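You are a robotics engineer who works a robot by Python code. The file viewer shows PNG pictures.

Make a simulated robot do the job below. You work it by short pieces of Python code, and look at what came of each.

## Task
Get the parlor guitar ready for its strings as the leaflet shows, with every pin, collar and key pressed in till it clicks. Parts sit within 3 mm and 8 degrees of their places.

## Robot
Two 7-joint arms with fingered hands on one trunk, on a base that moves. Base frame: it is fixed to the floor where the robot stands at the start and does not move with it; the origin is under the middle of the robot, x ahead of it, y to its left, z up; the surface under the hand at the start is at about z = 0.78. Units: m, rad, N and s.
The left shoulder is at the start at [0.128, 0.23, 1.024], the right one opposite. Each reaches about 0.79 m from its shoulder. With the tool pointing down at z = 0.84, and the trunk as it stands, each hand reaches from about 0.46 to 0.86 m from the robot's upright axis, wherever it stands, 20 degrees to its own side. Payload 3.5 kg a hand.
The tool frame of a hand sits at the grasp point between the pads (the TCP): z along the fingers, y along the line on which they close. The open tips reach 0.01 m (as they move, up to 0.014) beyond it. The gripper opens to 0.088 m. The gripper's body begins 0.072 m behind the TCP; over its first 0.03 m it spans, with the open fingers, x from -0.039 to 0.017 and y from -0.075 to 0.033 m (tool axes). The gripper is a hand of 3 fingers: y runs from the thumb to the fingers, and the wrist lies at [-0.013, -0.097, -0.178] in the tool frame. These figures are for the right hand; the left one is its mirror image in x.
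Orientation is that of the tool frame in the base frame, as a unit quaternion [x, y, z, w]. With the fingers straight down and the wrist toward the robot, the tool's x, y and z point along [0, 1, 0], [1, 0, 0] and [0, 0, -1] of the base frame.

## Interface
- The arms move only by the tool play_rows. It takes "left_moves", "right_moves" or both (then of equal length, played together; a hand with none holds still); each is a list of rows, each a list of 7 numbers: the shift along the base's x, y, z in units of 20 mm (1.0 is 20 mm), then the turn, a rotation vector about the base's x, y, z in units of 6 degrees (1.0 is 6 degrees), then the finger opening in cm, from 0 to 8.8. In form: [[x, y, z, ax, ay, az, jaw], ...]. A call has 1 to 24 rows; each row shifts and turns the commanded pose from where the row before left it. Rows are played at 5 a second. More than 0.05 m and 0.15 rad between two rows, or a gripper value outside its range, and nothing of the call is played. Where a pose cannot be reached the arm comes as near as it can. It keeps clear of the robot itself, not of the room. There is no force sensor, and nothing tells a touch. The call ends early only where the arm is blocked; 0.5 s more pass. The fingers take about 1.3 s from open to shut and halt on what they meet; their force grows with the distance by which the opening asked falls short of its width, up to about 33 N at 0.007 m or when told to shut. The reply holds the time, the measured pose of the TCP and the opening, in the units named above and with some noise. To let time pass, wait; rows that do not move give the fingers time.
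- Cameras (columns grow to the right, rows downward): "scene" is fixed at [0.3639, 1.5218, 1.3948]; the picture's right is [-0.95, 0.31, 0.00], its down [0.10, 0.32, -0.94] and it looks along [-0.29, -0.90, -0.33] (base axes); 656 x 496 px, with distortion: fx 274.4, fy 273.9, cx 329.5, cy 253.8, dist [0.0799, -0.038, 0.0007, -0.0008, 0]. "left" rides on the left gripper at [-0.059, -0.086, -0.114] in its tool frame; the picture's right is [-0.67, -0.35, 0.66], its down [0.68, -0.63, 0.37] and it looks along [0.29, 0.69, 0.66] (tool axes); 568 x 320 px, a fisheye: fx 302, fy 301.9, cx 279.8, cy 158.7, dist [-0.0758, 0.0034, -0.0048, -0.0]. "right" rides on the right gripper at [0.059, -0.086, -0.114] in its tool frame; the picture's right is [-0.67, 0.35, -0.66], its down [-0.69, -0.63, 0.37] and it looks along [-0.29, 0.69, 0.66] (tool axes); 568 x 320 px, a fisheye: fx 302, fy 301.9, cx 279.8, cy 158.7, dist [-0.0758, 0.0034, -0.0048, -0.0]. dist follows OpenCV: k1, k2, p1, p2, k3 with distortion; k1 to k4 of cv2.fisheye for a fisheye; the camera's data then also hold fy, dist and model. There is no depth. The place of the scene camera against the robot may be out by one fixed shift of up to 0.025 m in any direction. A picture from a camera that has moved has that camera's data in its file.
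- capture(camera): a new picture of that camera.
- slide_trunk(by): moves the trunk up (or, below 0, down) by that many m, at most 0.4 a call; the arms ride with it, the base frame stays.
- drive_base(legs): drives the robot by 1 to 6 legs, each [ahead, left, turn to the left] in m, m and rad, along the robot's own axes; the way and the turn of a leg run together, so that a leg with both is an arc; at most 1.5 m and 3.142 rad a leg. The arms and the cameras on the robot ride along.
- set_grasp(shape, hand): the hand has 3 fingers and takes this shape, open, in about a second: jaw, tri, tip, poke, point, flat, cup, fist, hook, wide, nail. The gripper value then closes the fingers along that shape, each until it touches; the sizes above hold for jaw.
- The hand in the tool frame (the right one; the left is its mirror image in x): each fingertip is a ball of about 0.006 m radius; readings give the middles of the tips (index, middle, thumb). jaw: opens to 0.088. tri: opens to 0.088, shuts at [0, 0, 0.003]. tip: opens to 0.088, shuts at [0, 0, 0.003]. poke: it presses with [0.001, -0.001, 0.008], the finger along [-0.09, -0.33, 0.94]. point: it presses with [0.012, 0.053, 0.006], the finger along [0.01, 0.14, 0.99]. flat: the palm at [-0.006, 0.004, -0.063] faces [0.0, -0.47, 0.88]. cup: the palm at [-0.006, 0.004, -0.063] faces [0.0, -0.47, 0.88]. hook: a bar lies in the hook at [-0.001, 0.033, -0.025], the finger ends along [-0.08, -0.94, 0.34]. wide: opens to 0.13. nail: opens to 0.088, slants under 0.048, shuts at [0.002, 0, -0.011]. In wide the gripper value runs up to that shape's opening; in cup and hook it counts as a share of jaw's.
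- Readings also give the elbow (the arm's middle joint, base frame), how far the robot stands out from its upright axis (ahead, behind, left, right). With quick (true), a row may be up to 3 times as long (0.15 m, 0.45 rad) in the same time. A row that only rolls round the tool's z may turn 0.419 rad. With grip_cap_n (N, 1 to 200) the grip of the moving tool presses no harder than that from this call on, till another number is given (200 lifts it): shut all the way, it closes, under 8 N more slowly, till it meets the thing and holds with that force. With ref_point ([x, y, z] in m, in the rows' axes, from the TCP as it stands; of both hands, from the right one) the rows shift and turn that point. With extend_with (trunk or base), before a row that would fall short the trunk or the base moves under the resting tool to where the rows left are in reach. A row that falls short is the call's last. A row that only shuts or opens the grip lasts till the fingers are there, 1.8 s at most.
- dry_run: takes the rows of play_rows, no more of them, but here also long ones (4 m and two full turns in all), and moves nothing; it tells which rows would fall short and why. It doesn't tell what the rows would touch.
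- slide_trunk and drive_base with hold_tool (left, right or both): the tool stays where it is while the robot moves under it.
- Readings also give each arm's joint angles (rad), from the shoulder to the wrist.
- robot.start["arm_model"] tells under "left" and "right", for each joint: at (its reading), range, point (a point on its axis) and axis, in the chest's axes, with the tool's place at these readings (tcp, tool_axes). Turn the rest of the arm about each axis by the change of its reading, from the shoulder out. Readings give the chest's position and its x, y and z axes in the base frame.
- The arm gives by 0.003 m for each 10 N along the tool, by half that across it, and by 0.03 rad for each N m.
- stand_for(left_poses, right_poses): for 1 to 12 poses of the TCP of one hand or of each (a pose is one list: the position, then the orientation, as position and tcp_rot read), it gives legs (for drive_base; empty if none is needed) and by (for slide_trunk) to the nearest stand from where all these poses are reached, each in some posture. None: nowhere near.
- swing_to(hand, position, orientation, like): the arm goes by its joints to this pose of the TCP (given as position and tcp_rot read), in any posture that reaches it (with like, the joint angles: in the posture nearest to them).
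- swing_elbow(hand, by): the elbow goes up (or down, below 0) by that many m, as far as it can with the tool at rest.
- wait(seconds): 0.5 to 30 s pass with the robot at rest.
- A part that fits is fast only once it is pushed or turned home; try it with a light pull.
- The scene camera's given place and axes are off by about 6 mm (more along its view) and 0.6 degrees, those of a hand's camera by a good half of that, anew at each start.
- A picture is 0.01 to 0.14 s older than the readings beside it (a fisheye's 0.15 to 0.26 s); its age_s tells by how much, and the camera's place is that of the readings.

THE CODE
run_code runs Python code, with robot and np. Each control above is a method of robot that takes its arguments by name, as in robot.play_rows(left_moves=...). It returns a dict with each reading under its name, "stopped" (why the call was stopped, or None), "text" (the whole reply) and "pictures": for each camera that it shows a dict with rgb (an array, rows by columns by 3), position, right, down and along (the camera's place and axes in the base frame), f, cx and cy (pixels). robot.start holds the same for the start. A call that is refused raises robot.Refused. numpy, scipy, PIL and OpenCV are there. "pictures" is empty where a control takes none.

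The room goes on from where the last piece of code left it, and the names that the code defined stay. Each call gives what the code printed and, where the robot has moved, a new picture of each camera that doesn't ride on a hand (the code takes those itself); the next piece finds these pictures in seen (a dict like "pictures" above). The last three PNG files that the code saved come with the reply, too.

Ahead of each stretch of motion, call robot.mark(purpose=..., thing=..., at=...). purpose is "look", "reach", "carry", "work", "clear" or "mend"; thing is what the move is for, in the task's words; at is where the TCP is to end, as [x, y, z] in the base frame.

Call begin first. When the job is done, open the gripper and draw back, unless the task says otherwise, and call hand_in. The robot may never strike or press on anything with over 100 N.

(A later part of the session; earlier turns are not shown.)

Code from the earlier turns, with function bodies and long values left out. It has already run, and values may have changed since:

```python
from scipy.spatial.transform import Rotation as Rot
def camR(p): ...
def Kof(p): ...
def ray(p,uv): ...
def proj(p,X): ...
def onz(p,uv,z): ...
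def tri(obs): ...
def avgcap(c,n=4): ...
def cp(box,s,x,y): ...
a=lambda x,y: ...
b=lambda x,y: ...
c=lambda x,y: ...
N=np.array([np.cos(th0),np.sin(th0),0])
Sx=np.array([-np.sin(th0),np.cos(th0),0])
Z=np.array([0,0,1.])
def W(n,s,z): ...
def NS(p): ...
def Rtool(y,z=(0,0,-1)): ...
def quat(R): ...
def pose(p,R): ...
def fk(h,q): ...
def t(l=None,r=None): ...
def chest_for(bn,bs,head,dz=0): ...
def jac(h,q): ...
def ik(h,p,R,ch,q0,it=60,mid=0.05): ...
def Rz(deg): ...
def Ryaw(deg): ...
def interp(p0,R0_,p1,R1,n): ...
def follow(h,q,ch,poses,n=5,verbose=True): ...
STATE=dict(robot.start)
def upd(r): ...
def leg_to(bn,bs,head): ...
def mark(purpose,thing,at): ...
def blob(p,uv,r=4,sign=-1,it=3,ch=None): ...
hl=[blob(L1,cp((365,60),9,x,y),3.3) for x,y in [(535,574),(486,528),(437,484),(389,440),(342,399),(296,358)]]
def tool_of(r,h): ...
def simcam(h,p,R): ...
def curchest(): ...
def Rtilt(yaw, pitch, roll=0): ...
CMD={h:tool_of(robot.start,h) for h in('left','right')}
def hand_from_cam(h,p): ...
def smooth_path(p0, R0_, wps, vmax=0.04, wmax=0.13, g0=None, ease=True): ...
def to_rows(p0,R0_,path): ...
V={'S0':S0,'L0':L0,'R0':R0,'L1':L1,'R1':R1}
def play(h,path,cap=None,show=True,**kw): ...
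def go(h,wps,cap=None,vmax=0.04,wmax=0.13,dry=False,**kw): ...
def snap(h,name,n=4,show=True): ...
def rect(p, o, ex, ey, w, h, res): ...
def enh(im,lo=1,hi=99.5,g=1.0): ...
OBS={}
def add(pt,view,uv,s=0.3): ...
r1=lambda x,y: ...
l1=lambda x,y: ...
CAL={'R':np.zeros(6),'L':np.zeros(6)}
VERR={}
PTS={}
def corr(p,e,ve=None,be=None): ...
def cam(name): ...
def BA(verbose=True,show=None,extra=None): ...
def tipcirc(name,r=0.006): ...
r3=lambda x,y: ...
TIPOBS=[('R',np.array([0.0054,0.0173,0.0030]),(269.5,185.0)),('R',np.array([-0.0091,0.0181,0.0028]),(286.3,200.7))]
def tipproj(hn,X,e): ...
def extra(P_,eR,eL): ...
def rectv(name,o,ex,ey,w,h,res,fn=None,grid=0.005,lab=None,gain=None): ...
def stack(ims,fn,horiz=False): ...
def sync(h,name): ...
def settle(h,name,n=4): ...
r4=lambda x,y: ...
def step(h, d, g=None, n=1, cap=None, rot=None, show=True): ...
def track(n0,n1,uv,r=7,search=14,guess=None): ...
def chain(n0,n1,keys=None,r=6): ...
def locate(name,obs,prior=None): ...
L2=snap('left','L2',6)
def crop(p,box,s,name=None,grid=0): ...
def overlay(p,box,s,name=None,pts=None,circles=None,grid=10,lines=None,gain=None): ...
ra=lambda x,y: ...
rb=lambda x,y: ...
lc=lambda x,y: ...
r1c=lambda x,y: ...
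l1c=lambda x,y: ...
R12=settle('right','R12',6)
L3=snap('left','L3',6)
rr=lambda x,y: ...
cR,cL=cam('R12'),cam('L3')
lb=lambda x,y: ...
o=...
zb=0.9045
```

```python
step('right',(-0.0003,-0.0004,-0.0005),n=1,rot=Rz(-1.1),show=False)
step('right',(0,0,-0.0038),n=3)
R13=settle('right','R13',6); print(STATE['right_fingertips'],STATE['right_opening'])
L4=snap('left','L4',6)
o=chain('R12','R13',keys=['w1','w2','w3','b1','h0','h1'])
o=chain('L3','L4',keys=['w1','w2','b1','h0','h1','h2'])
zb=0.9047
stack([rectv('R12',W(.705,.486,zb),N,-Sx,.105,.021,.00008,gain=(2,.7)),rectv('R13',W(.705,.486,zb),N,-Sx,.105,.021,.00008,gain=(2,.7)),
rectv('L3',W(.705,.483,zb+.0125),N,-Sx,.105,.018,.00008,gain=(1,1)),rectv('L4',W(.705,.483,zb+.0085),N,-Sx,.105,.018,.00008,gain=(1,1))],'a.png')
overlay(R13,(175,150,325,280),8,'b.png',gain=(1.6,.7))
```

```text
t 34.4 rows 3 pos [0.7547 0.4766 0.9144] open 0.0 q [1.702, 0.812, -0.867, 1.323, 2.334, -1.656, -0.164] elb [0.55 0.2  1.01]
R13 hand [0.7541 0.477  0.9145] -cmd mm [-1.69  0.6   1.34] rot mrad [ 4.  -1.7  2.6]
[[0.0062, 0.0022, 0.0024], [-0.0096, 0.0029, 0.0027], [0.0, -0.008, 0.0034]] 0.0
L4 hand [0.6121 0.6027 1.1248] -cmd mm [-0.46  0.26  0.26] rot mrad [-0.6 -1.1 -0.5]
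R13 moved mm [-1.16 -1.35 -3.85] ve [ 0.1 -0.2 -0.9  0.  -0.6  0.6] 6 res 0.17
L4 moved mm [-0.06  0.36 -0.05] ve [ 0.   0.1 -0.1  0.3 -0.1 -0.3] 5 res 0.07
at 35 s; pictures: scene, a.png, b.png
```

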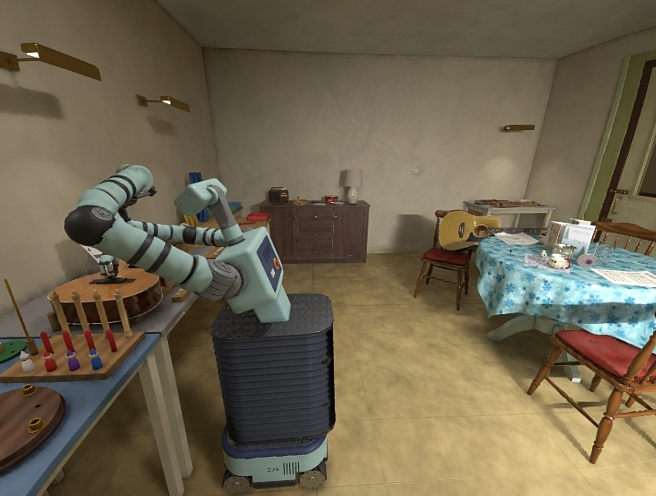

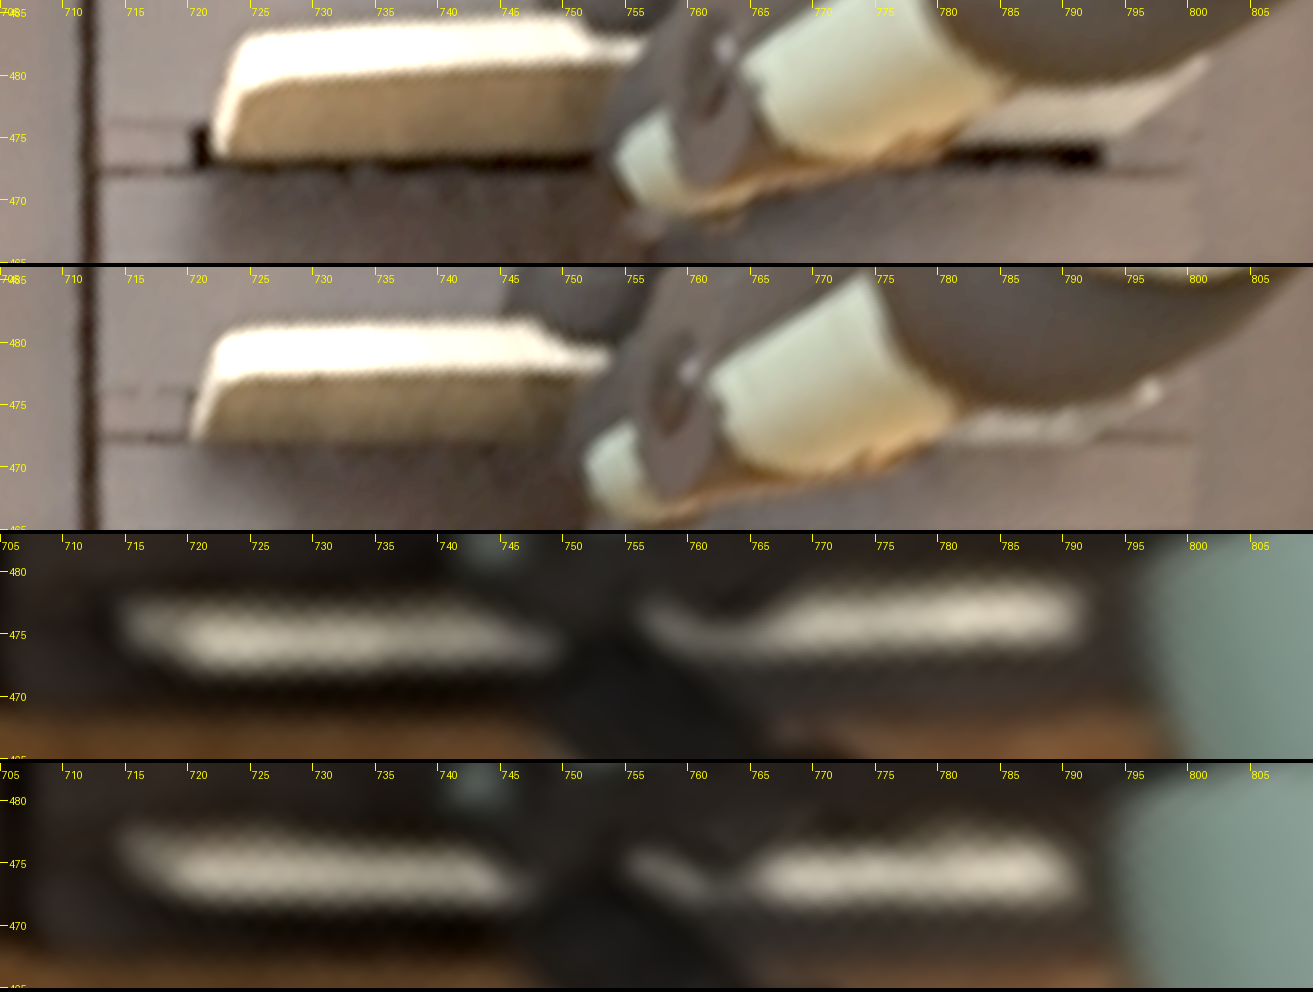

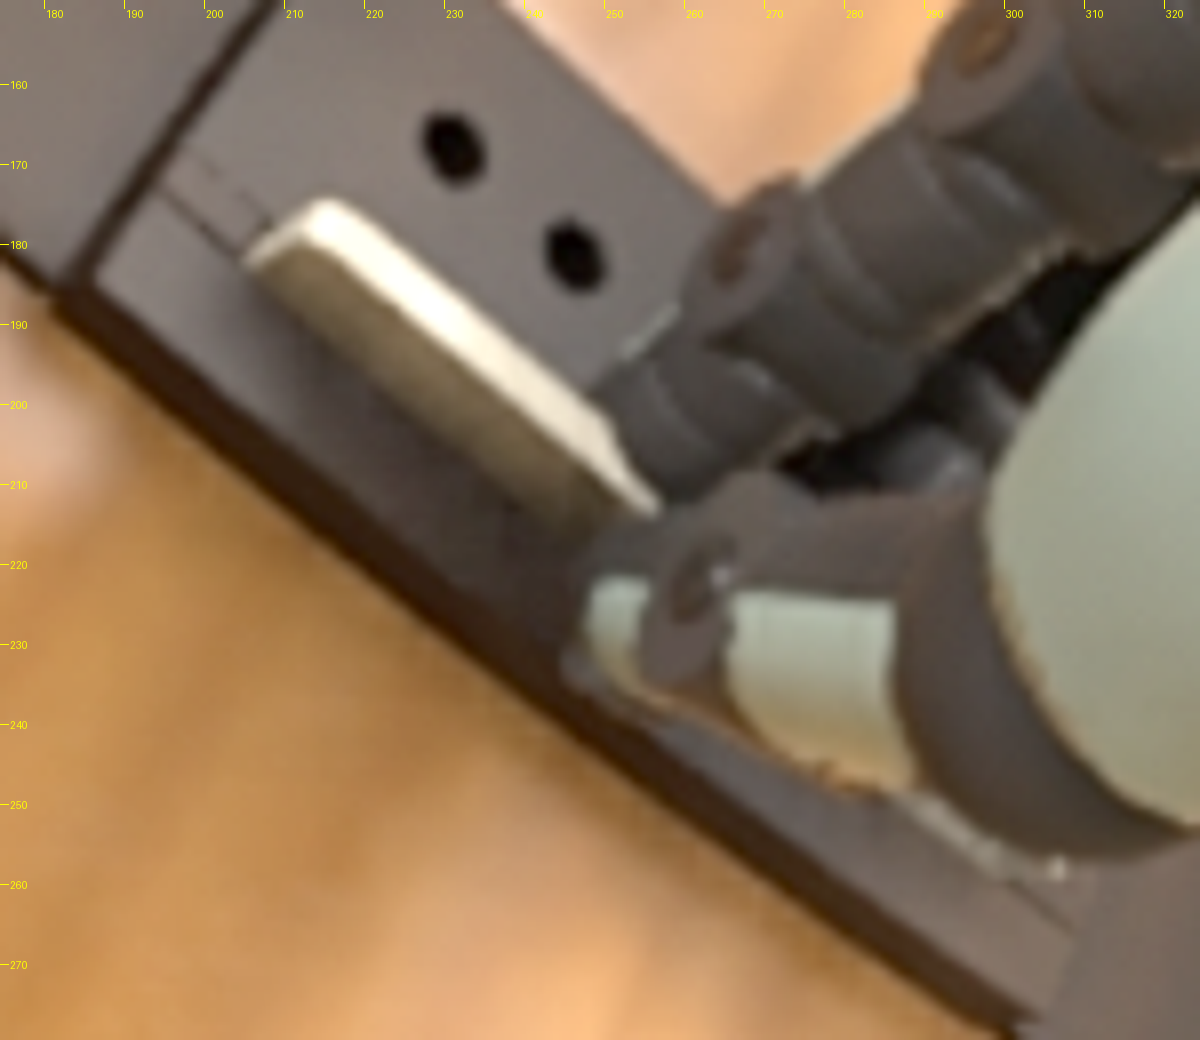

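```python
step('right',(0.0007,0.0003,-0.0003),n=1,show=False)
mark('clear','saddle',W(.756,.476,.925))
step('right',(0,0,0),g=1.2,n=1)
step('right',(0,0,0.009),n=2)
R14=settle('right','R14',6); print(STATE['right_fingertips'],STATE['right_opening'])
L5=snap('left','L5',6)
o=chain('R12','R14',keys=['w1','w2','w3','b1','h0','h1'])
o=chain('L3','L5',keys=['w1','w2','b1','h0','h1','h2'])
stack([rectv('R13',W(.705,.486,zb),N,-Sx,.105,.021,.00008,gain=(2,.7)),rectv('R14',W(.705,.486,zb),N,-Sx,.105,.021,.00008,gain=(2,.7)),
rectv('L4',W(.705,.483,zb),N,-Sx,.105,.018,.00008,gain=(1,1)),rectv('L5',W(.705,.483,zb),N,-Sx,.105,.018,.00008,gain=(1,1))],'a.png')
overlay(R14,(165,150,325,280),8,'b.png',gain=(1.6,.7))
```

```text
t 36.8 rows 1 pos [0.755  0.4771 0.9143] open 0.0129 q [1.702, 0.81, -0.867, 1.318, 2.334, -1.658, -0.166] elb [0.55 0.19 1.01]
t 37.7 rows 2 pos [0.7547 0.4758 0.9211] open 0.0124 q [1.719, 0.81, -0.867, 1.309, 2.347, -1.672, -0.155] elb [0.55 0.19 1.01]
R14 hand [0.7545 0.4756 0.9215] -cmd mm [-1.99 -1.1  -0.42] rot mrad [ 1.6 -0.8  2.4]
[[0.0057, 0.0124, 0.0035], [-0.0088, 0.0118, 0.0029], [0.0005, -0.0126, 0.0017]] 0.0124
L5 hand [0.612  0.6023 1.1249] -cmd mm [-0.53 -0.15  0.39] rot mrad [-0.2 -1.2 -0.6]
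R14 moved mm [-0.37 -0.94  3.96] ve [ 0.9  1.5 -0.1  0.4 -0.4  1.4] 6 res 0.33
L5 moved mm [-0.17  0.04  0.18] ve [ 0.   0.2  0.   0.3 -0.1  0.1] 5 res 0.06
at 38 s; pictures: scene, a.png, b.png
```

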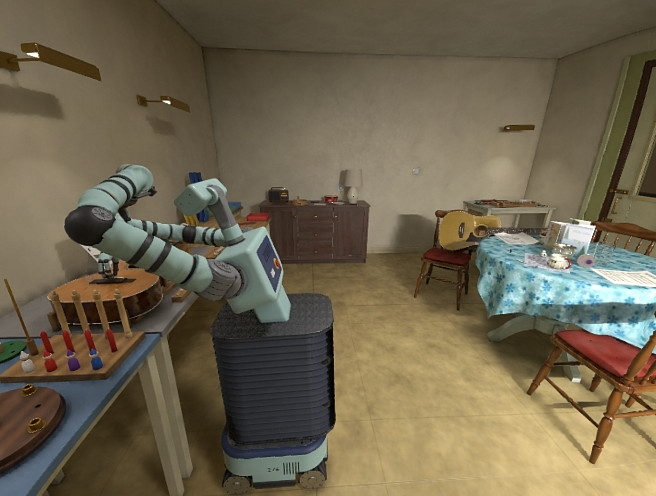

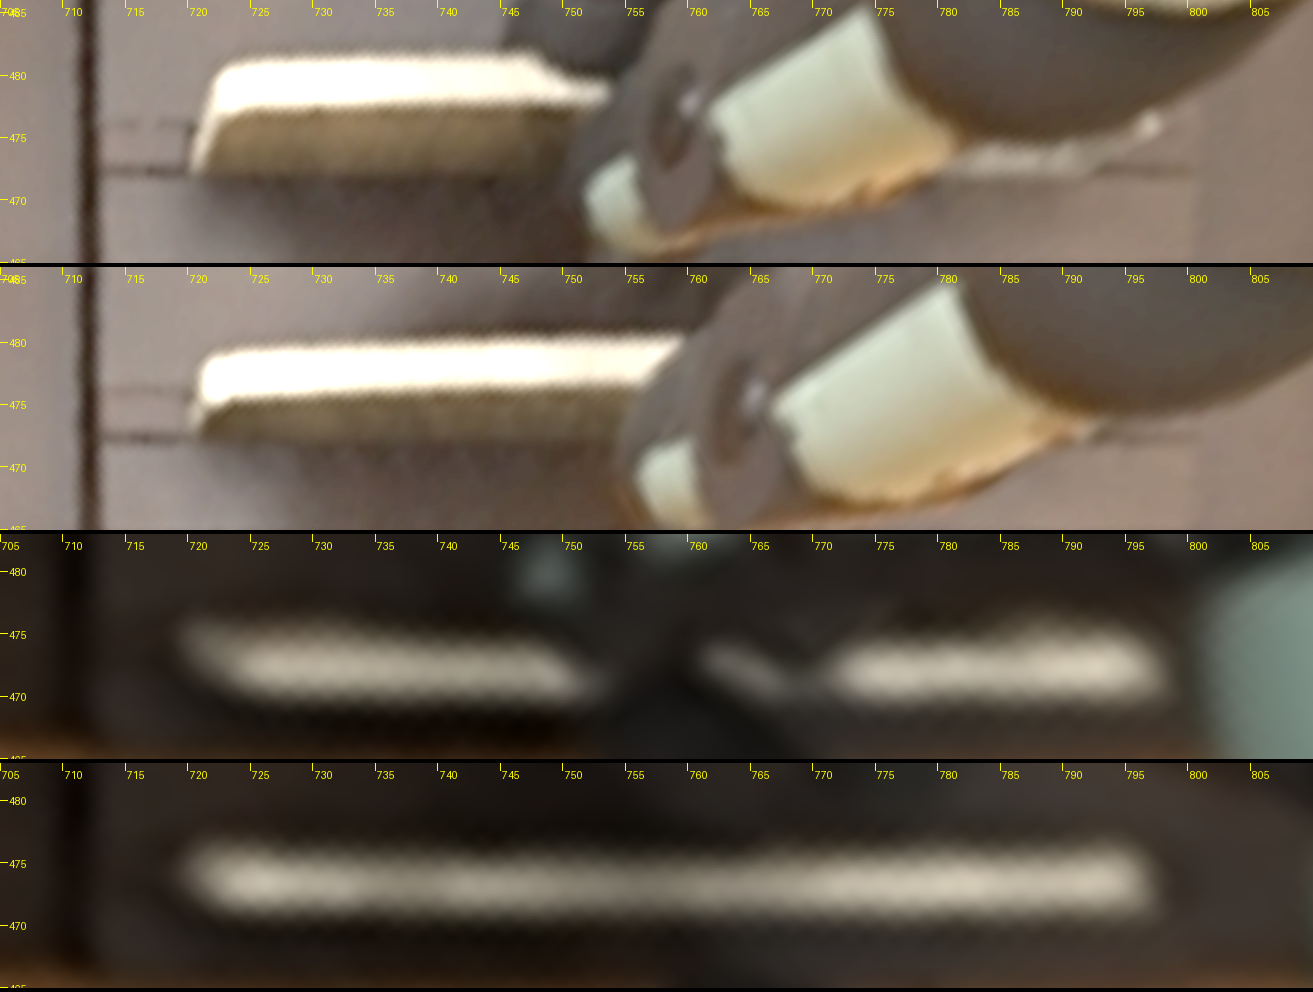

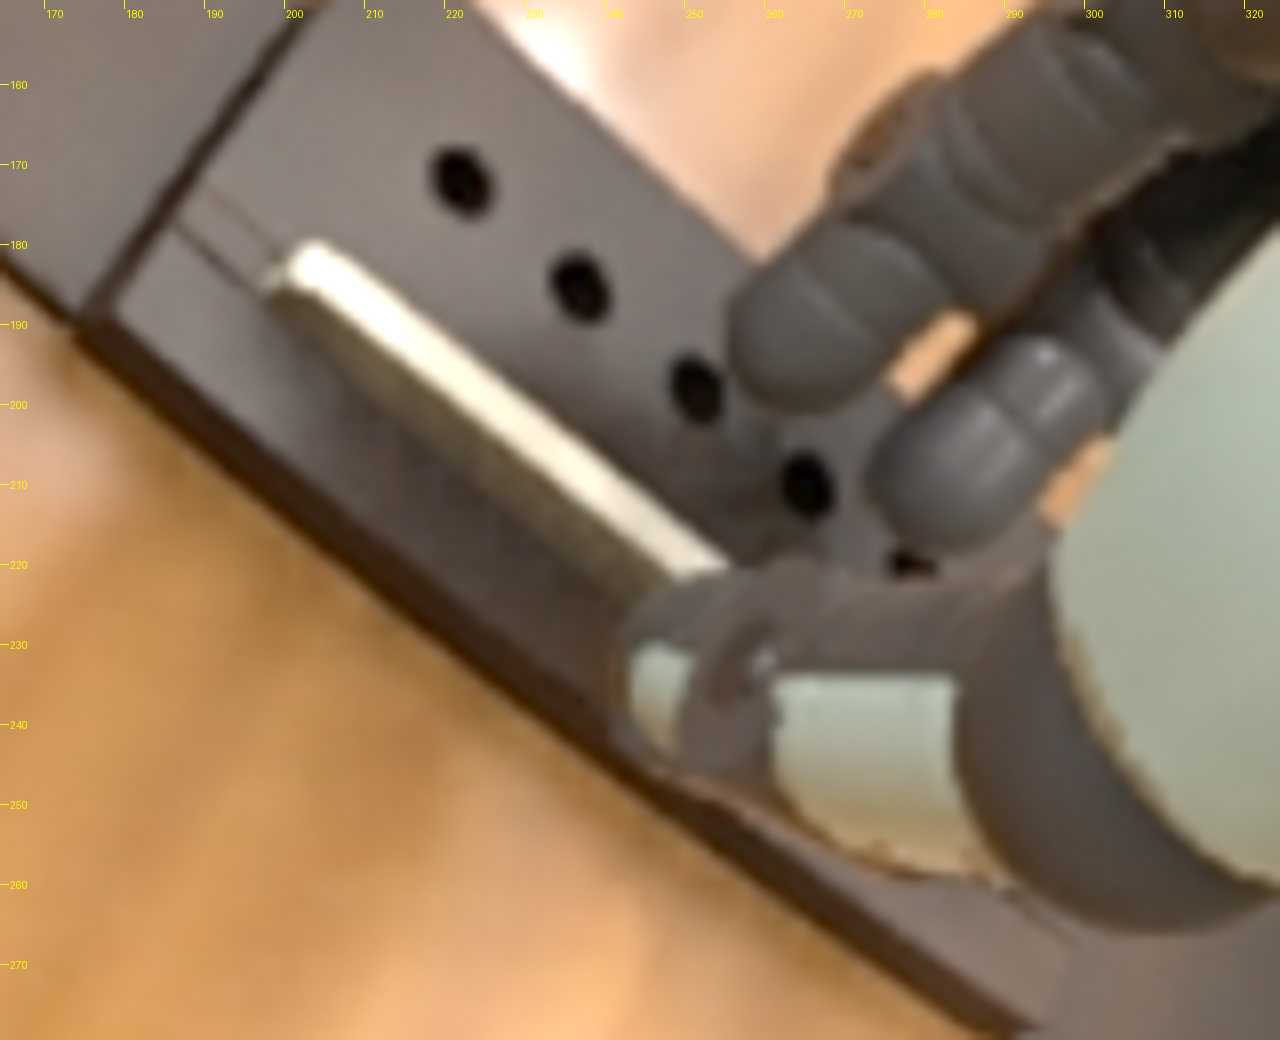

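```python
r14=lambda x,y:cp((165,150),8,x,y)
for i,(x,y) in enumerate([(461,182),(580,288),(696,391),(806,487)]): add(f'h{i}','R14',blob(R14,r14(x,y),5.2 if i>1 else 6),.2 if i<2 else .35)
for k in ('w1','w2','w3','b1'):
    g=np.array(OBS[k]['R12'][:2])+proj(cam('R14'),PTS[k])[0]-proj(cam('R12'),PTS[k])[0]; u,mx=track('R12','R14',OBS[k]['R12'][:2],5,4,g); add(k,'R14',u,.4)
for i in range(6): add(f'h{i}','L5',blob(L5,np.array(hl[i])+[.6,-.5],3.3),.2) if i<2 else None
BA(show=['h','t'],extra=extra,verbose=True)
rectv('L1b',W(.52,.62,.8965),N,-Sx,.14,.30,.0003,'a.png',grid=0.02)
overlay(R14,(0,0,568,320),2.3,'b.png',grid=20)
```

```text
cost 31.0 R [ 1.33  0.05 -1.55 -0.49  1.64 -0.77] +- [0.63 0.62 0.97 2.56 2.39 1.8 ]
  L [ 1.95  1.09  8.92 -5.67  1.   -1.89] +- [1.3  1.53 1.37 3.28 3.13 2.58]
   L0 15 rms 0.19 worst rk4 0.58 [ 0.5  0.1 -0.2 -0.2 -0.2  1.5]
   L1b 11 rms 0.22 worst slF 0.67 [-0.3 -0.2 -0.3  0.   0.7 -0.8]
   L2 9 rms 0.31 worst slN 0.6 [0.1 0.  0.  0.  0.  0.3]
   L3 6 rms 0.31 worst b1 0.57 [-0.   0.1 -0.   0.2  0.   0.1]
   L5 2 rms 0.09 worst h1 0.1 [-0.   0.1 -0.1  0.2  0.1  0.1]
   R0 16 rms 0.25 worst rk3 0.84 [ 0.1  0.3  0.   0.5 -0.1 -0.4]
   R1 27 rms 0.31 worst pr2 0.9 [ 0.2 -0.7  1.  -1.4 -0.8 -1.4]
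   R11 7 rms 0.29 worst w2 0.47 [-0.1  0.5  0.5 -0.2 -0.3  0.7]
   R12 7 rms 0.22 worst slN 0.48 [ 0.1 -1.3  0.1 -0.   0.2 -0.8]
   R14 8 rms 0.14 worst h3 0.26 [ 0.6  0.9  0.1  0.1 -0.4  0.5]
   R2b 1 rms 0.06 worst icon 0.06 [-0.  -0.2  0.1 -0.2 -0.1 -0.2]
   R3 19 rms 0.16 worst pr2b 0.32 [-0.6 -1.3 -0.  -0.4 -0.2 -0.4]
   R4 12 rms 0.19 worst pr2b 0.59 [-0.3  0.7 -0.4  0.4  0.6  0.5]
   h0 [0.7282 0.4901 0.9044] [0.8 0.7 1.2]
   h1 [0.7397 0.49   0.9045] [0.8 0.7 1.2]
   h2 [0.7512 0.4897 0.9046] [0.8 0.7 1.3]
   h3 [0.7628 0.4898 0.9041] [0.9 0.7 1.3]
   h4 [0.7743 0.4898 0.9042] [1.  0.7 1.5]
   h5 [0.7856 0.4897 0.9045] [1.1 0.7 1.5]
   t0 [0.5474 0.2463 0.8182] [0.8 0.6 1.4]
   t1 [0.5474 0.2863 0.8182] [0.8 0.7 1.5]
   t2 [0.5474 0.3263 0.8182] [0.8 0.8 1.5]
   t3 [0.5484 0.3665 0.8139] [0.8 0.7 2.5]
   t4 [0.5482 0.4062 0.8158] [0.8 0.7 2.4]
   t5 [0.5481 0.4463 0.8154] [0.8 0.8 2.4]
at 38 s; pictures: a.png, b.png
```

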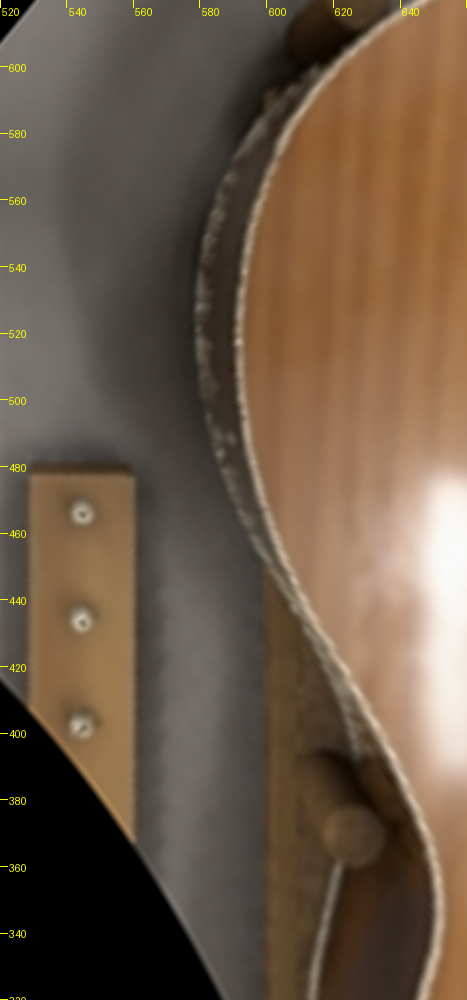

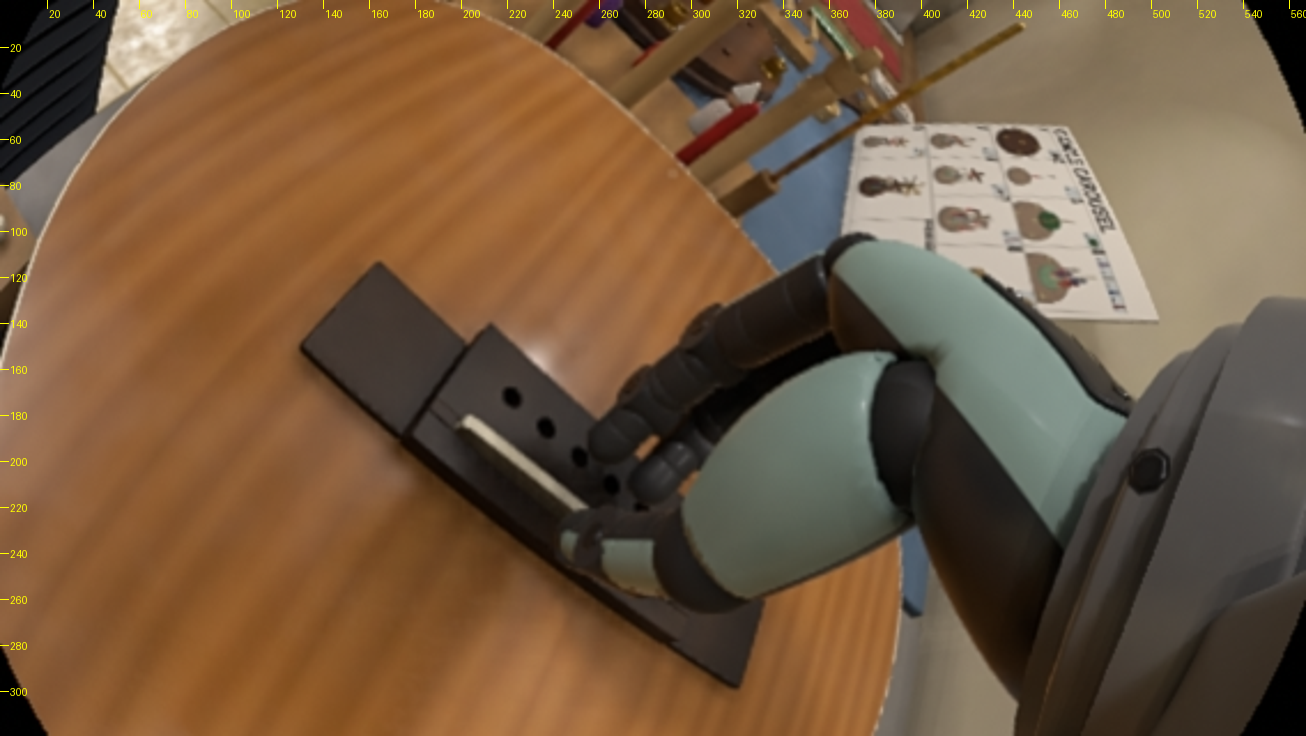

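```python
YP=75
def tcp_for(obj,R,off): return np.array(obj)-R@np.array(off)
Rp=Ryaw(YP); pin=W(.5474,.3663,.8182)
pt=tcp_for(pin,Rp,(-0.002,0,0.012))
mark('reach','pin',pt-Z*0.012)
wps=[(W(.745,.47,.945),Ryaw(86),1.5),(W(.58,.375,.94),Rp,2.2),(pt+Z*0.05,Rp,2.2),(pt,Rp,2.2)]
t_=go('right',wps,dry=True)
if 'every row' in t_:
    go('right',wps)
    R15=settle('right','R15',4); print(STATE['right_fingertips'],STATE['right_opening'])
    overlay(R15,(0,0,568,320),2.3,'b.png',grid=20,pts=proj(cam('R15'),[PTS[k] for k in('t3','t4','t5','t2')]))
    overlay(R15,(200,140,350,280),8,'a.png',pts=proj(cam('R15'),[pin,pin+0.04*Sx]),circles=tipcirc('R15'),gain=(1.3,.7))
```

```text
10 every row is in reach
right fingertips at the last pose, as now bent (base frame): [[0.619, 0.235, 0.827], [0.63, 0.227, 0.827], [0.611, 0.21, 0.828]]
t 41.3 rows 10 pos [0.5443 0.3671 0.8307] open 0.0217 q [1.133, 1.576, -0.726, 2.417, 2.039, -1.051, 0.07] elb [0.38 0.02 1.02]
R15 hand [0.5426 0.3678 0.8307] -cmd mm [-2.85  1.03  0.5 ] rot mrad [-0.1  1.2  3.1]
[[0.0042, 0.0169, 0.0028], [-0.0086, 0.0171, 0.0029], [-0.0011, -0.0182, 0.002]] 0.0217
at 42 s; pictures: scene, b.png, a.png
```

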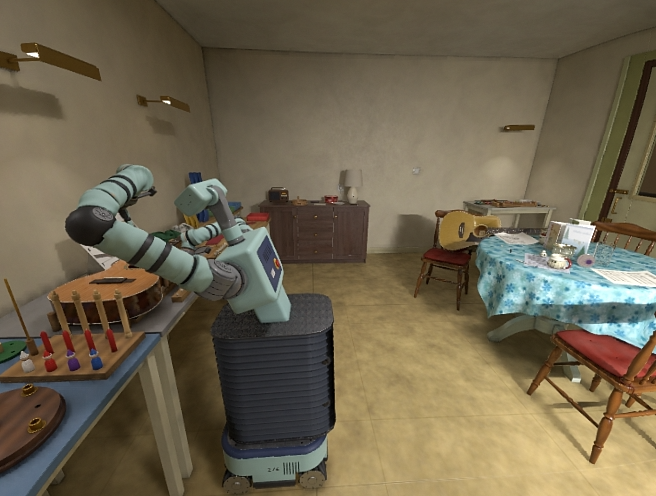

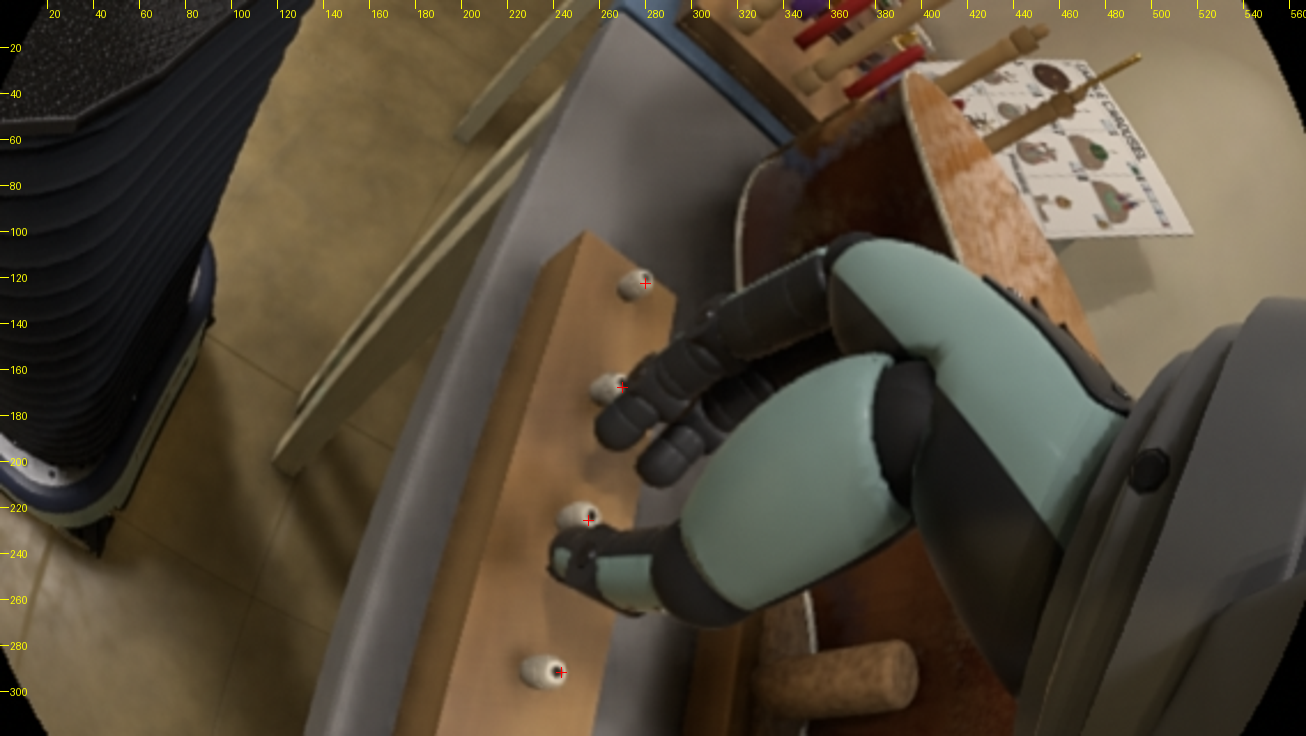

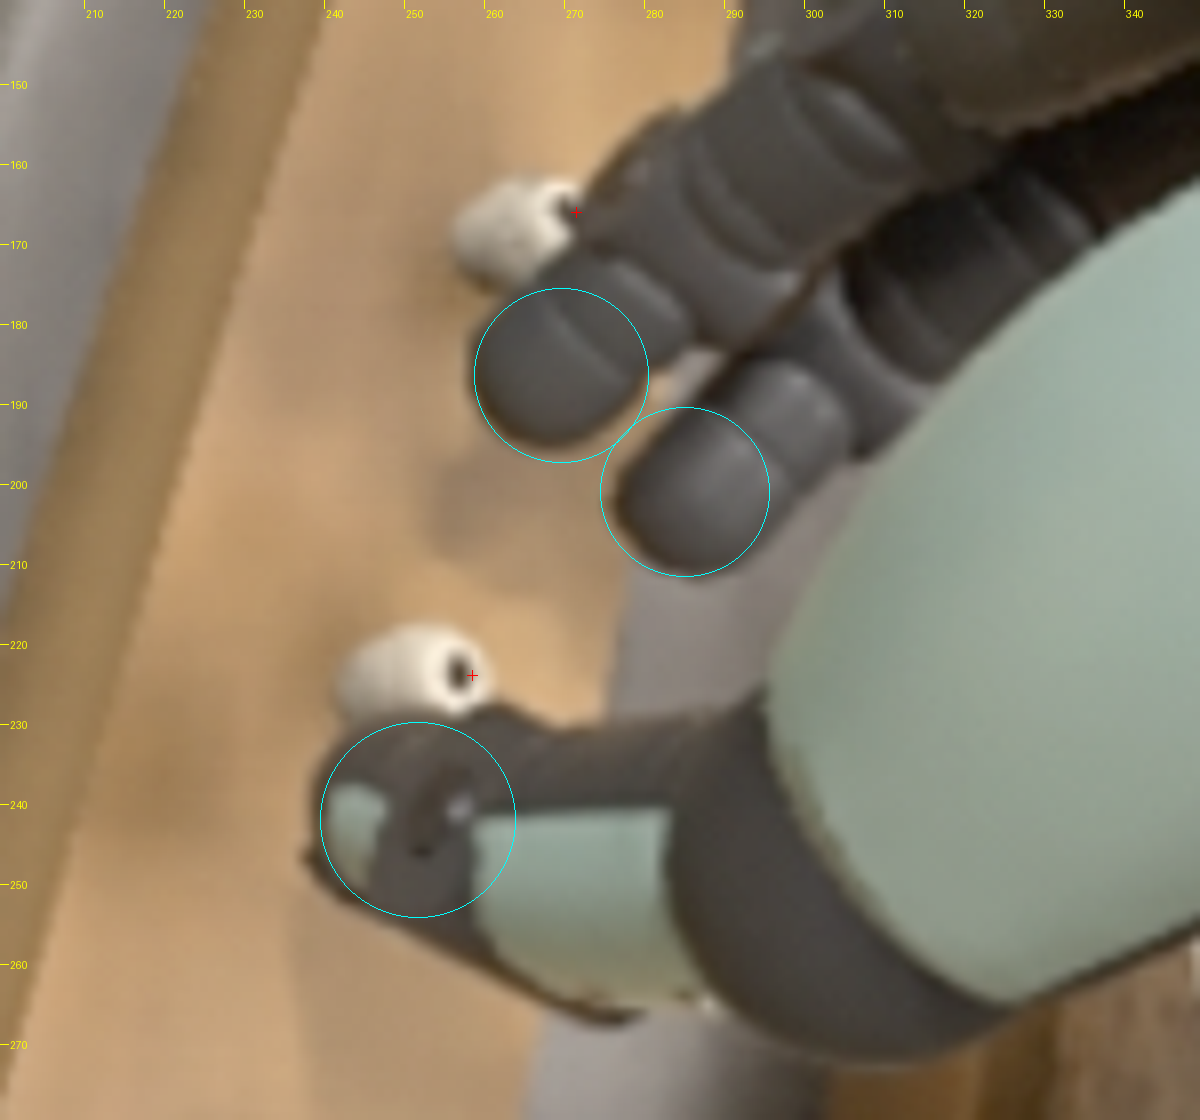

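```python
add('t2','R15',blob(R15,(241.6,291.5),3.3),.2); add('t3','R15',blob(R15,(256.7,223.6),2.8),.2); add('t5','R15',(280.4,120.2),.5); add('t4','R15',(270.2,165.6),.8)
print(OBS['t2'],OBS['t3'])
for i in (3,4,5): OBS[f't{i}']['L1b']=OBS[f't{i}']['L1b'][:2]+(0.6,)
TIPOBS+= [('R',np.array([0.0050,0.0166,0.0029]),(268.7,185.0)),('R',np.array([-0.0089,0.0174,0.0029]),(286.3,201.5))]
BA(show=['t','pr'],extra=extra)
def handc(name):
    ve=VERR.get(name,np.zeros(6)); tp,tR=V[name]['hand']; return tp+ve[:3],Rot.from_rotvec(ve[3:]).as_matrix()@tR
def intool(name,X): tp,tR=handc(name); return (np.array(X)-tp)@tR
print(NS(handc('R15')[0]),NS(handc('R15')[0]-CMD['right'][0])*1000,intool('R15',PTS['t3'])*1000)
overlay(R15,(220,275,265,310),20,'a.png')
```

```text
{'R3': (34.551912568306015, 11.480874316939891, 0.2), 'R1': (69.9, 211.5, 0.3), 'R15': (241.80291876324682, 291.66722215930224, 0.2)} {'R1': (53.7, 193.7, 0.3), 'L1b': (562.0, 171.0, 0.3), 'R15': (256.91627252972, 223.72082321360094, 0.2)}
cost 33.6 R [ 1.21  0.13 -1.28 -0.86  1.62 -1.12] +- [0.52 0.54 0.85 2.53 2.34 1.64]
  L [ 1.59  0.65  8.78 -7.13  2.2  -2.17] +- [1.28 1.49 1.33 3.31 3.11 2.53]
   L0 15 rms 0.2 worst rk4 0.63 [ 0.5  0.1 -0.3  0.1 -0.2  1.2]
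   L1b 11 rms 0.27 worst slF 0.71 [-0.4 -0.2 -0.1 -0.3  1.2 -0.4]
   L2 9 rms 0.31 worst slN 0.62 [ 0.1  0.  -0.   0.   0.   0.3]
   L3 6 rms 0.3 worst b1 0.59 [ 0.   0.1 -0.   0.2  0.   0. ]
   L5 2 rms 0.1 worst h1 0.1 [ 0.   0.1 -0.1  0.2  0.1  0.1]
   R0 16 rms 0.25 worst rk3 0.81 [ 0.1  0.3  0.1  0.6 -0.1 -0.3]
   R1 27 rms 0.31 worst pr2 0.95 [ 0.6 -0.9  1.5 -0.   0.6 -1.4]
   R11 7 rms 0.29 worst w2 0.46 [-0.2  0.6  0.5 -0.1 -0.3  0.7]
   R12 7 rms 0.22 worst slN 0.48 [-0.  -1.2  0.2 -0.   0.2 -0.8]
   R14 8 rms 0.15 worst h3 0.28 [ 0.5  1.   0.1  0.1 -0.4  0.5]
   R15 4 rms 0.2 worst t4 0.37 [ 0.7 -0.3 -0.2 -0.1 -0.  -0.3]
   R2b 1 rms 0.05 worst icon 0.05 [-0.  -0.1  0.1 -0.1 -0.1 -0.1]
   R3 19 rms 0.16 worst pr2b 0.32 [-0.8 -1.2 -0.1 -0.6 -0.2 -0.3]
   R4 12 rms 0.19 worst pr2b 0.58 [-0.5  0.8 -0.5  0.3  0.6  0.6]
   t0 [0.5473 0.2462 0.8177] [0.8 0.5 1.2]
   t1 [0.5473 0.2863 0.8175] [0.8 0.6 1.2]
   t2 [0.5473 0.3261 0.8177] [0.8 0.5 1.2]
   t3 [0.5477 0.3663 0.8169] [0.8 0.6 1.3]
   t4 [0.5476 0.4061 0.8174] [0.8 0.7 1.4]
   t5 [0.5474 0.4461 0.8171] [0.8 0.7 1.3]
   pr1 [0.5667 0.2333 0.8083] [1.  0.5 1.4]
   pr2 [0.5275 0.2335 0.8072] [0.9 0.6 1.6]
   pr2b [0.5263 0.232  0.7872] [1.7 0.9 3.5]
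   pr1b [0.5672 0.2337 0.7819] [2.3 0.8 3.2]
[0.5434 0.3678 0.8305] [-2.094   0.9446  0.2929] [-4.6038 -0.2829 13.636 ]
at 42 s; pictures: a.png
```

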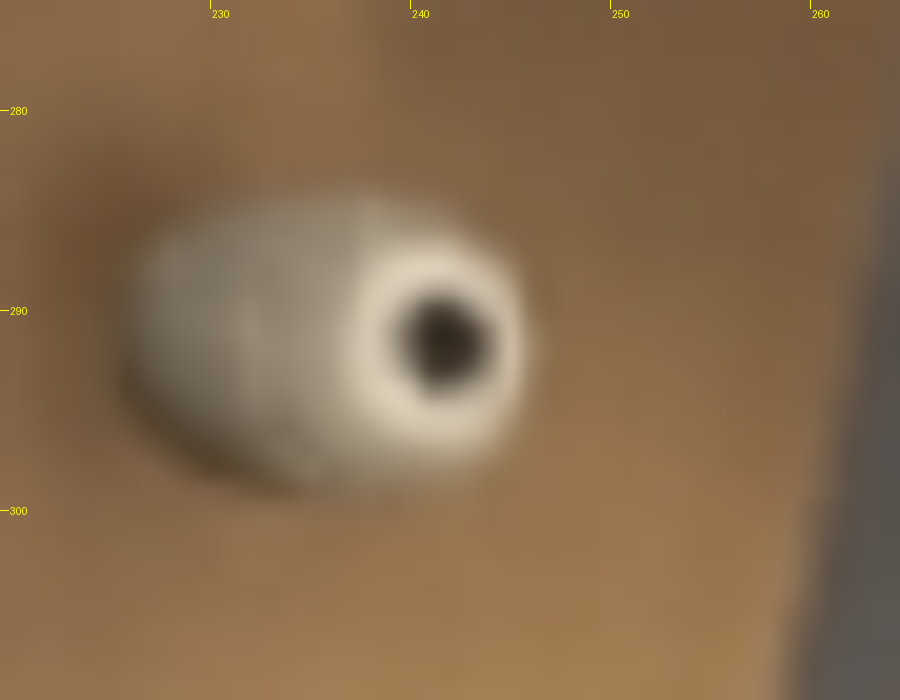

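```python
def stepw(h,dw,**kw): return step(h,NS(dw),**kw)
d=handc('R15')[1]@(intool('R15',PTS['t3'])-np.array([-0.002,-0.0005,0.0]))
print(NS(d))
p0,R0_=CMD['right']
play('right',[(p0+np.r_[d[:2]*.8,d[2]*.3],R0_,1.7),(p0+np.r_[d[:2],d[2]*.7],R0_,1.7),(p0+d,R0_,1.7)])
step('right',(0,0,0),g=0,n=1,cap=6)
R16=settle('right','R16',4); print(STATE['right_fingertips'],STATE['right_opening'])
overlay(R16,(200,140,350,280),8,'a.png',pts=proj(cam('R16'),[PTS['t3'],PTS['t4']]),circles=tipcirc('R16'),gain=(1.3,.7))
```

```text
[ 0.0026 -0.0005 -0.0136]
t 42.8 rows 3 pos [0.5468 0.3666 0.8165] open 0.0182 q [1.101, 1.553, -0.744, 2.402, 1.993, -1.035, 0.052] elb [0.38 0.02 1.01]
t 44.3 rows 1 pos [0.5466 0.3661 0.8163] open 0.0019 q [1.1, 1.557, -0.742, 2.403, 1.993, -1.033, 0.049] elb [0.39 0.02 1.01]
R16 hand [0.5463 0.3672 0.8169] -cmd mm [-1.75  0.89  0.32] rot mrad [0.3 0.5 5.2]
[[0.0046, 0.0061, 0.003], [-0.0103, 0.0057, 0.0028], [-0.0005, -0.0066, 0.0018]] 0.0016
at 45 s; pictures: scene, a.png
```

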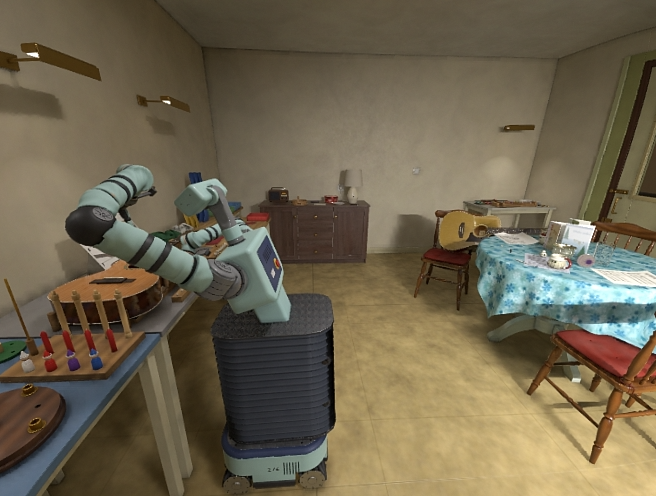

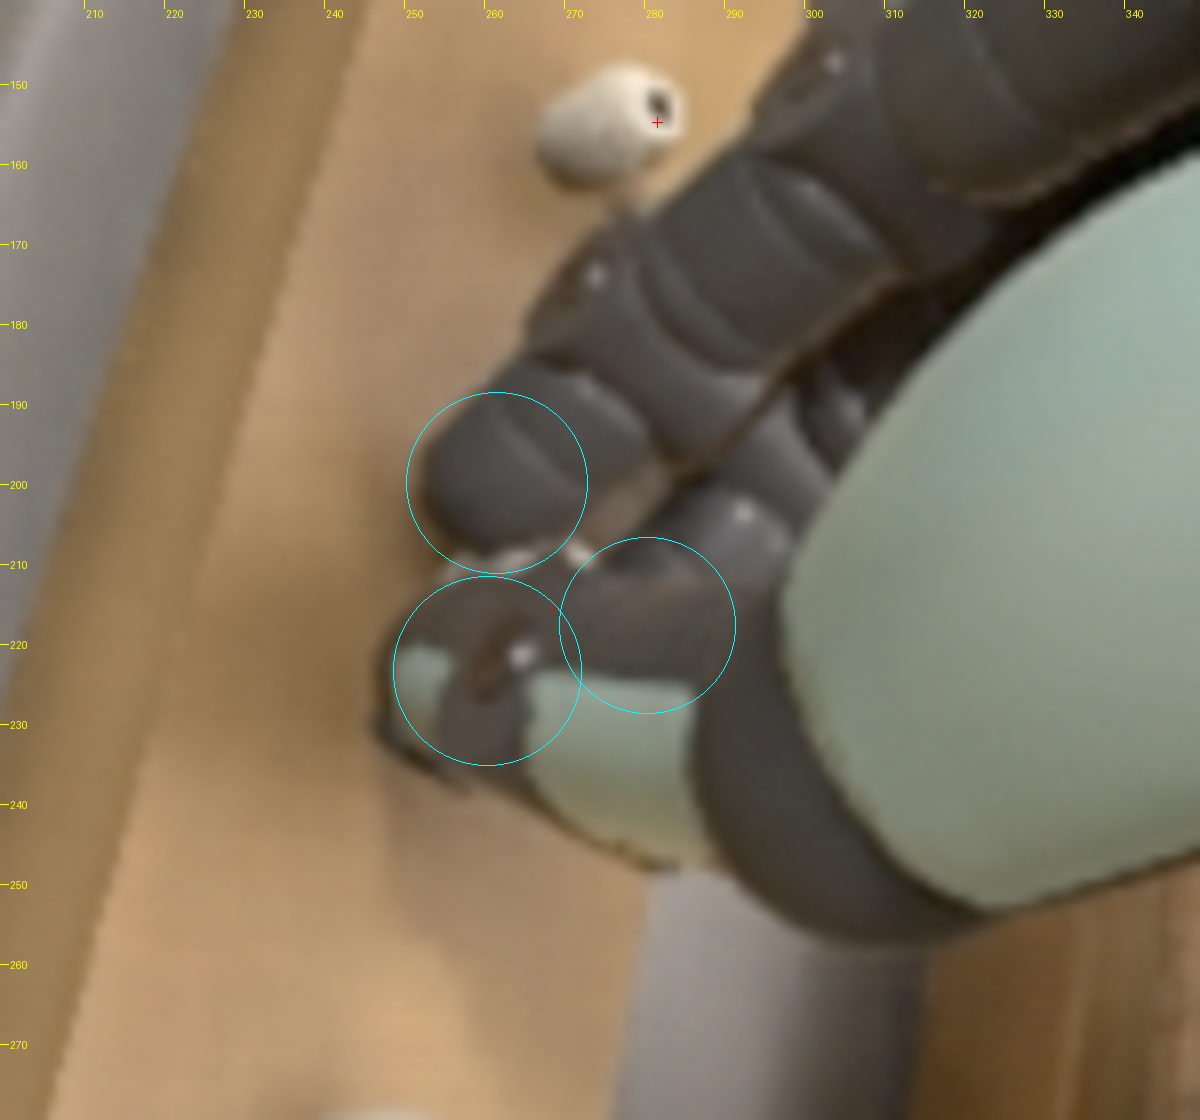

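```python
mark('carry','pin',W(.728,.49,.92))
step('right',(0,0,0.034),n=5)
R17=settle('right','R17',4); print(STATE['right_fingertips'],STATE['right_opening'])
overlay(R17,(180,150,330,290),8,'a.png',pts=proj(cam('R17'),[PTS['t3'],PTS['t4']]),circles=tipcirc('R17'),gain=(1.3,.7))
```

```text
t 46.1 rows 5 pos [0.5471 0.3653 0.8506] open 0.0015 q [1.176, 1.593, -0.698, 2.4, 2.126, -1.091, 0.068] elb [0.39 0.02 1.03]
R17 hand [0.5457 0.3659 0.8509] -cmd mm [-2.31 -0.43  0.34] rot mrad [1.  0.9 3.8]
[[0.0046, 0.0061, 0.003], [-0.0103, 0.0057, 0.0028], [-0.0005, -0.0066, 0.0018]] 0.0015
at 47 s; pictures: scene, a.png
```

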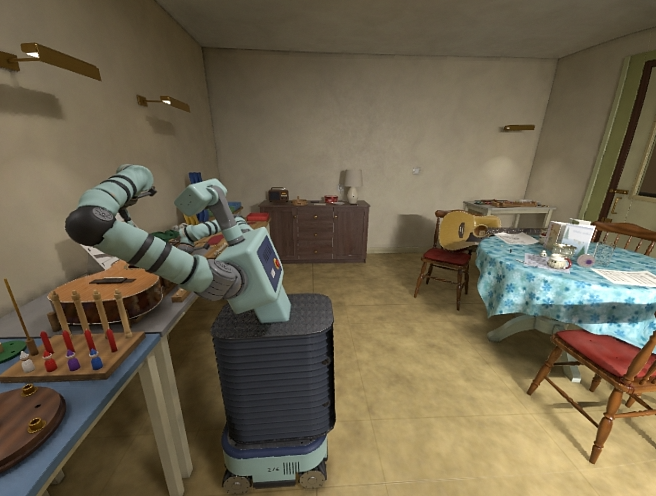

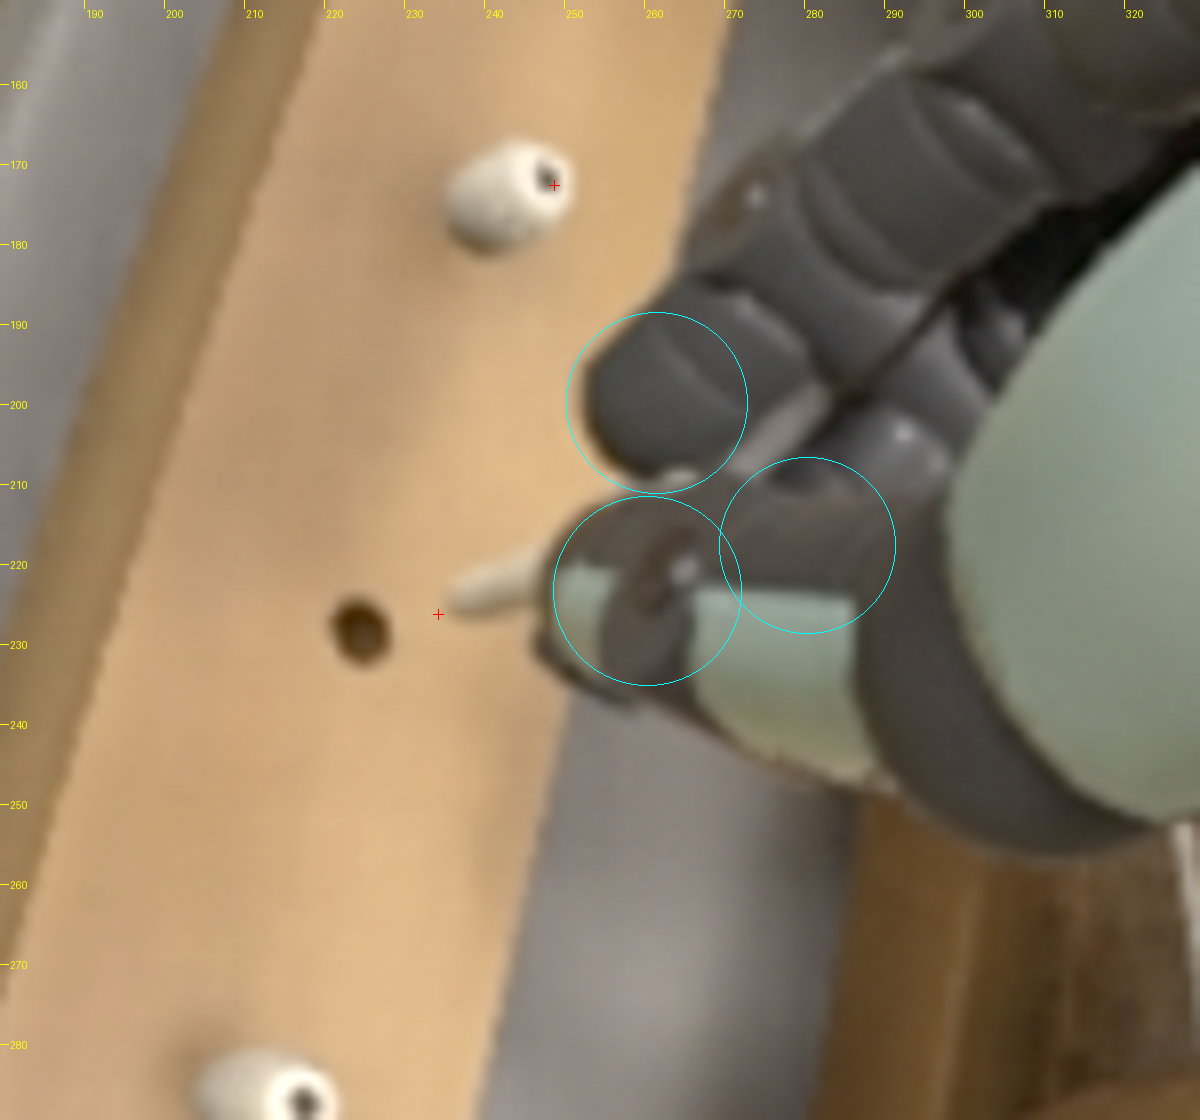

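```python
def toolcam(hn='R'):
    h='right' if hn=='R' else 'left'; return corr(simcam(h,np.zeros(3),np.eye(3)),CAL[hn])
tc=toolcam()
for z in (0.026,0.028,0.030,0.032,0.034): print(z,onz(tc,[(237.5,224.0)],z)*1000)
add('t4','R17',blob(R17,(247.8,171.8),2.5),.25); add('t2','R17',blob(R17,(217.5,287.3),3.3),.2); add('t4','R16',blob(V['R16'],(281.8,152.6),2.6),.25)
add('ph3','R17',blob(R17,(224.5,228.3),6),.2)
OFF=W(-0.0012,0.0005,0.0003)   # true hand minus commanded
hole=PTS['h0']
pt=tcp_for(hole,Rp,(-0.0015,0,0.039))-OFF
wps=[(W(.56,.375,.95),Rp,0),(pt+Z*0.02+W(-.02,-.015,0),Rp,0),(pt,Rp,0)]
go('right',wps,vmax=0.035)
R18=settle('right','R18',4); print(STATE['right_fingertips'],STATE['right_opening'])
L6=snap('left','L6',6)
overlay(R18,(180,150,330,290),8,'a.png',pts=proj(cam('R18'),[PTS[f'h{i}'] for i in range(4)]),gain=(1.6,.7))
overlay(L6,(385,80,455,145),14,'b.png',gain=(1.5,.7))
```

```text
0.026 [[ 0.3069 -1.2383 26.    ]]
0.028 [[-0.5146 -0.0332 28.    ]]
0.03 [[-1.3361  1.1719 30.    ]]
0.032 [[-2.1576  2.377  32.    ]]
0.034 [[-2.979  3.582 34.   ]]
t 49.4 rows 11 pos [0.7272 0.4893 0.9433] open 0.0018 q [1.752, 0.895, -0.894, 1.541, 2.217, -1.548, 0.175] elb [0.55 0.18 1.03]
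R18 hand [0.7265 0.4899 0.9443] -cmd mm [-1.33  0.07  1.1 ] rot mrad [-0.3  1.5  4.4]
[[0.0046, 0.0061, 0.003], [-0.0088, 0.0058, 0.0035], [-0.0014, -0.0069, 0.0023]] 0.0018
L6 hand [0.6121 0.6024 1.1249] -cmd mm [-0.46 -0.11  0.38] rot mrad [-0.2 -1.  -0.5]
at 50 s; pictures: scene, a.png, b.png
```

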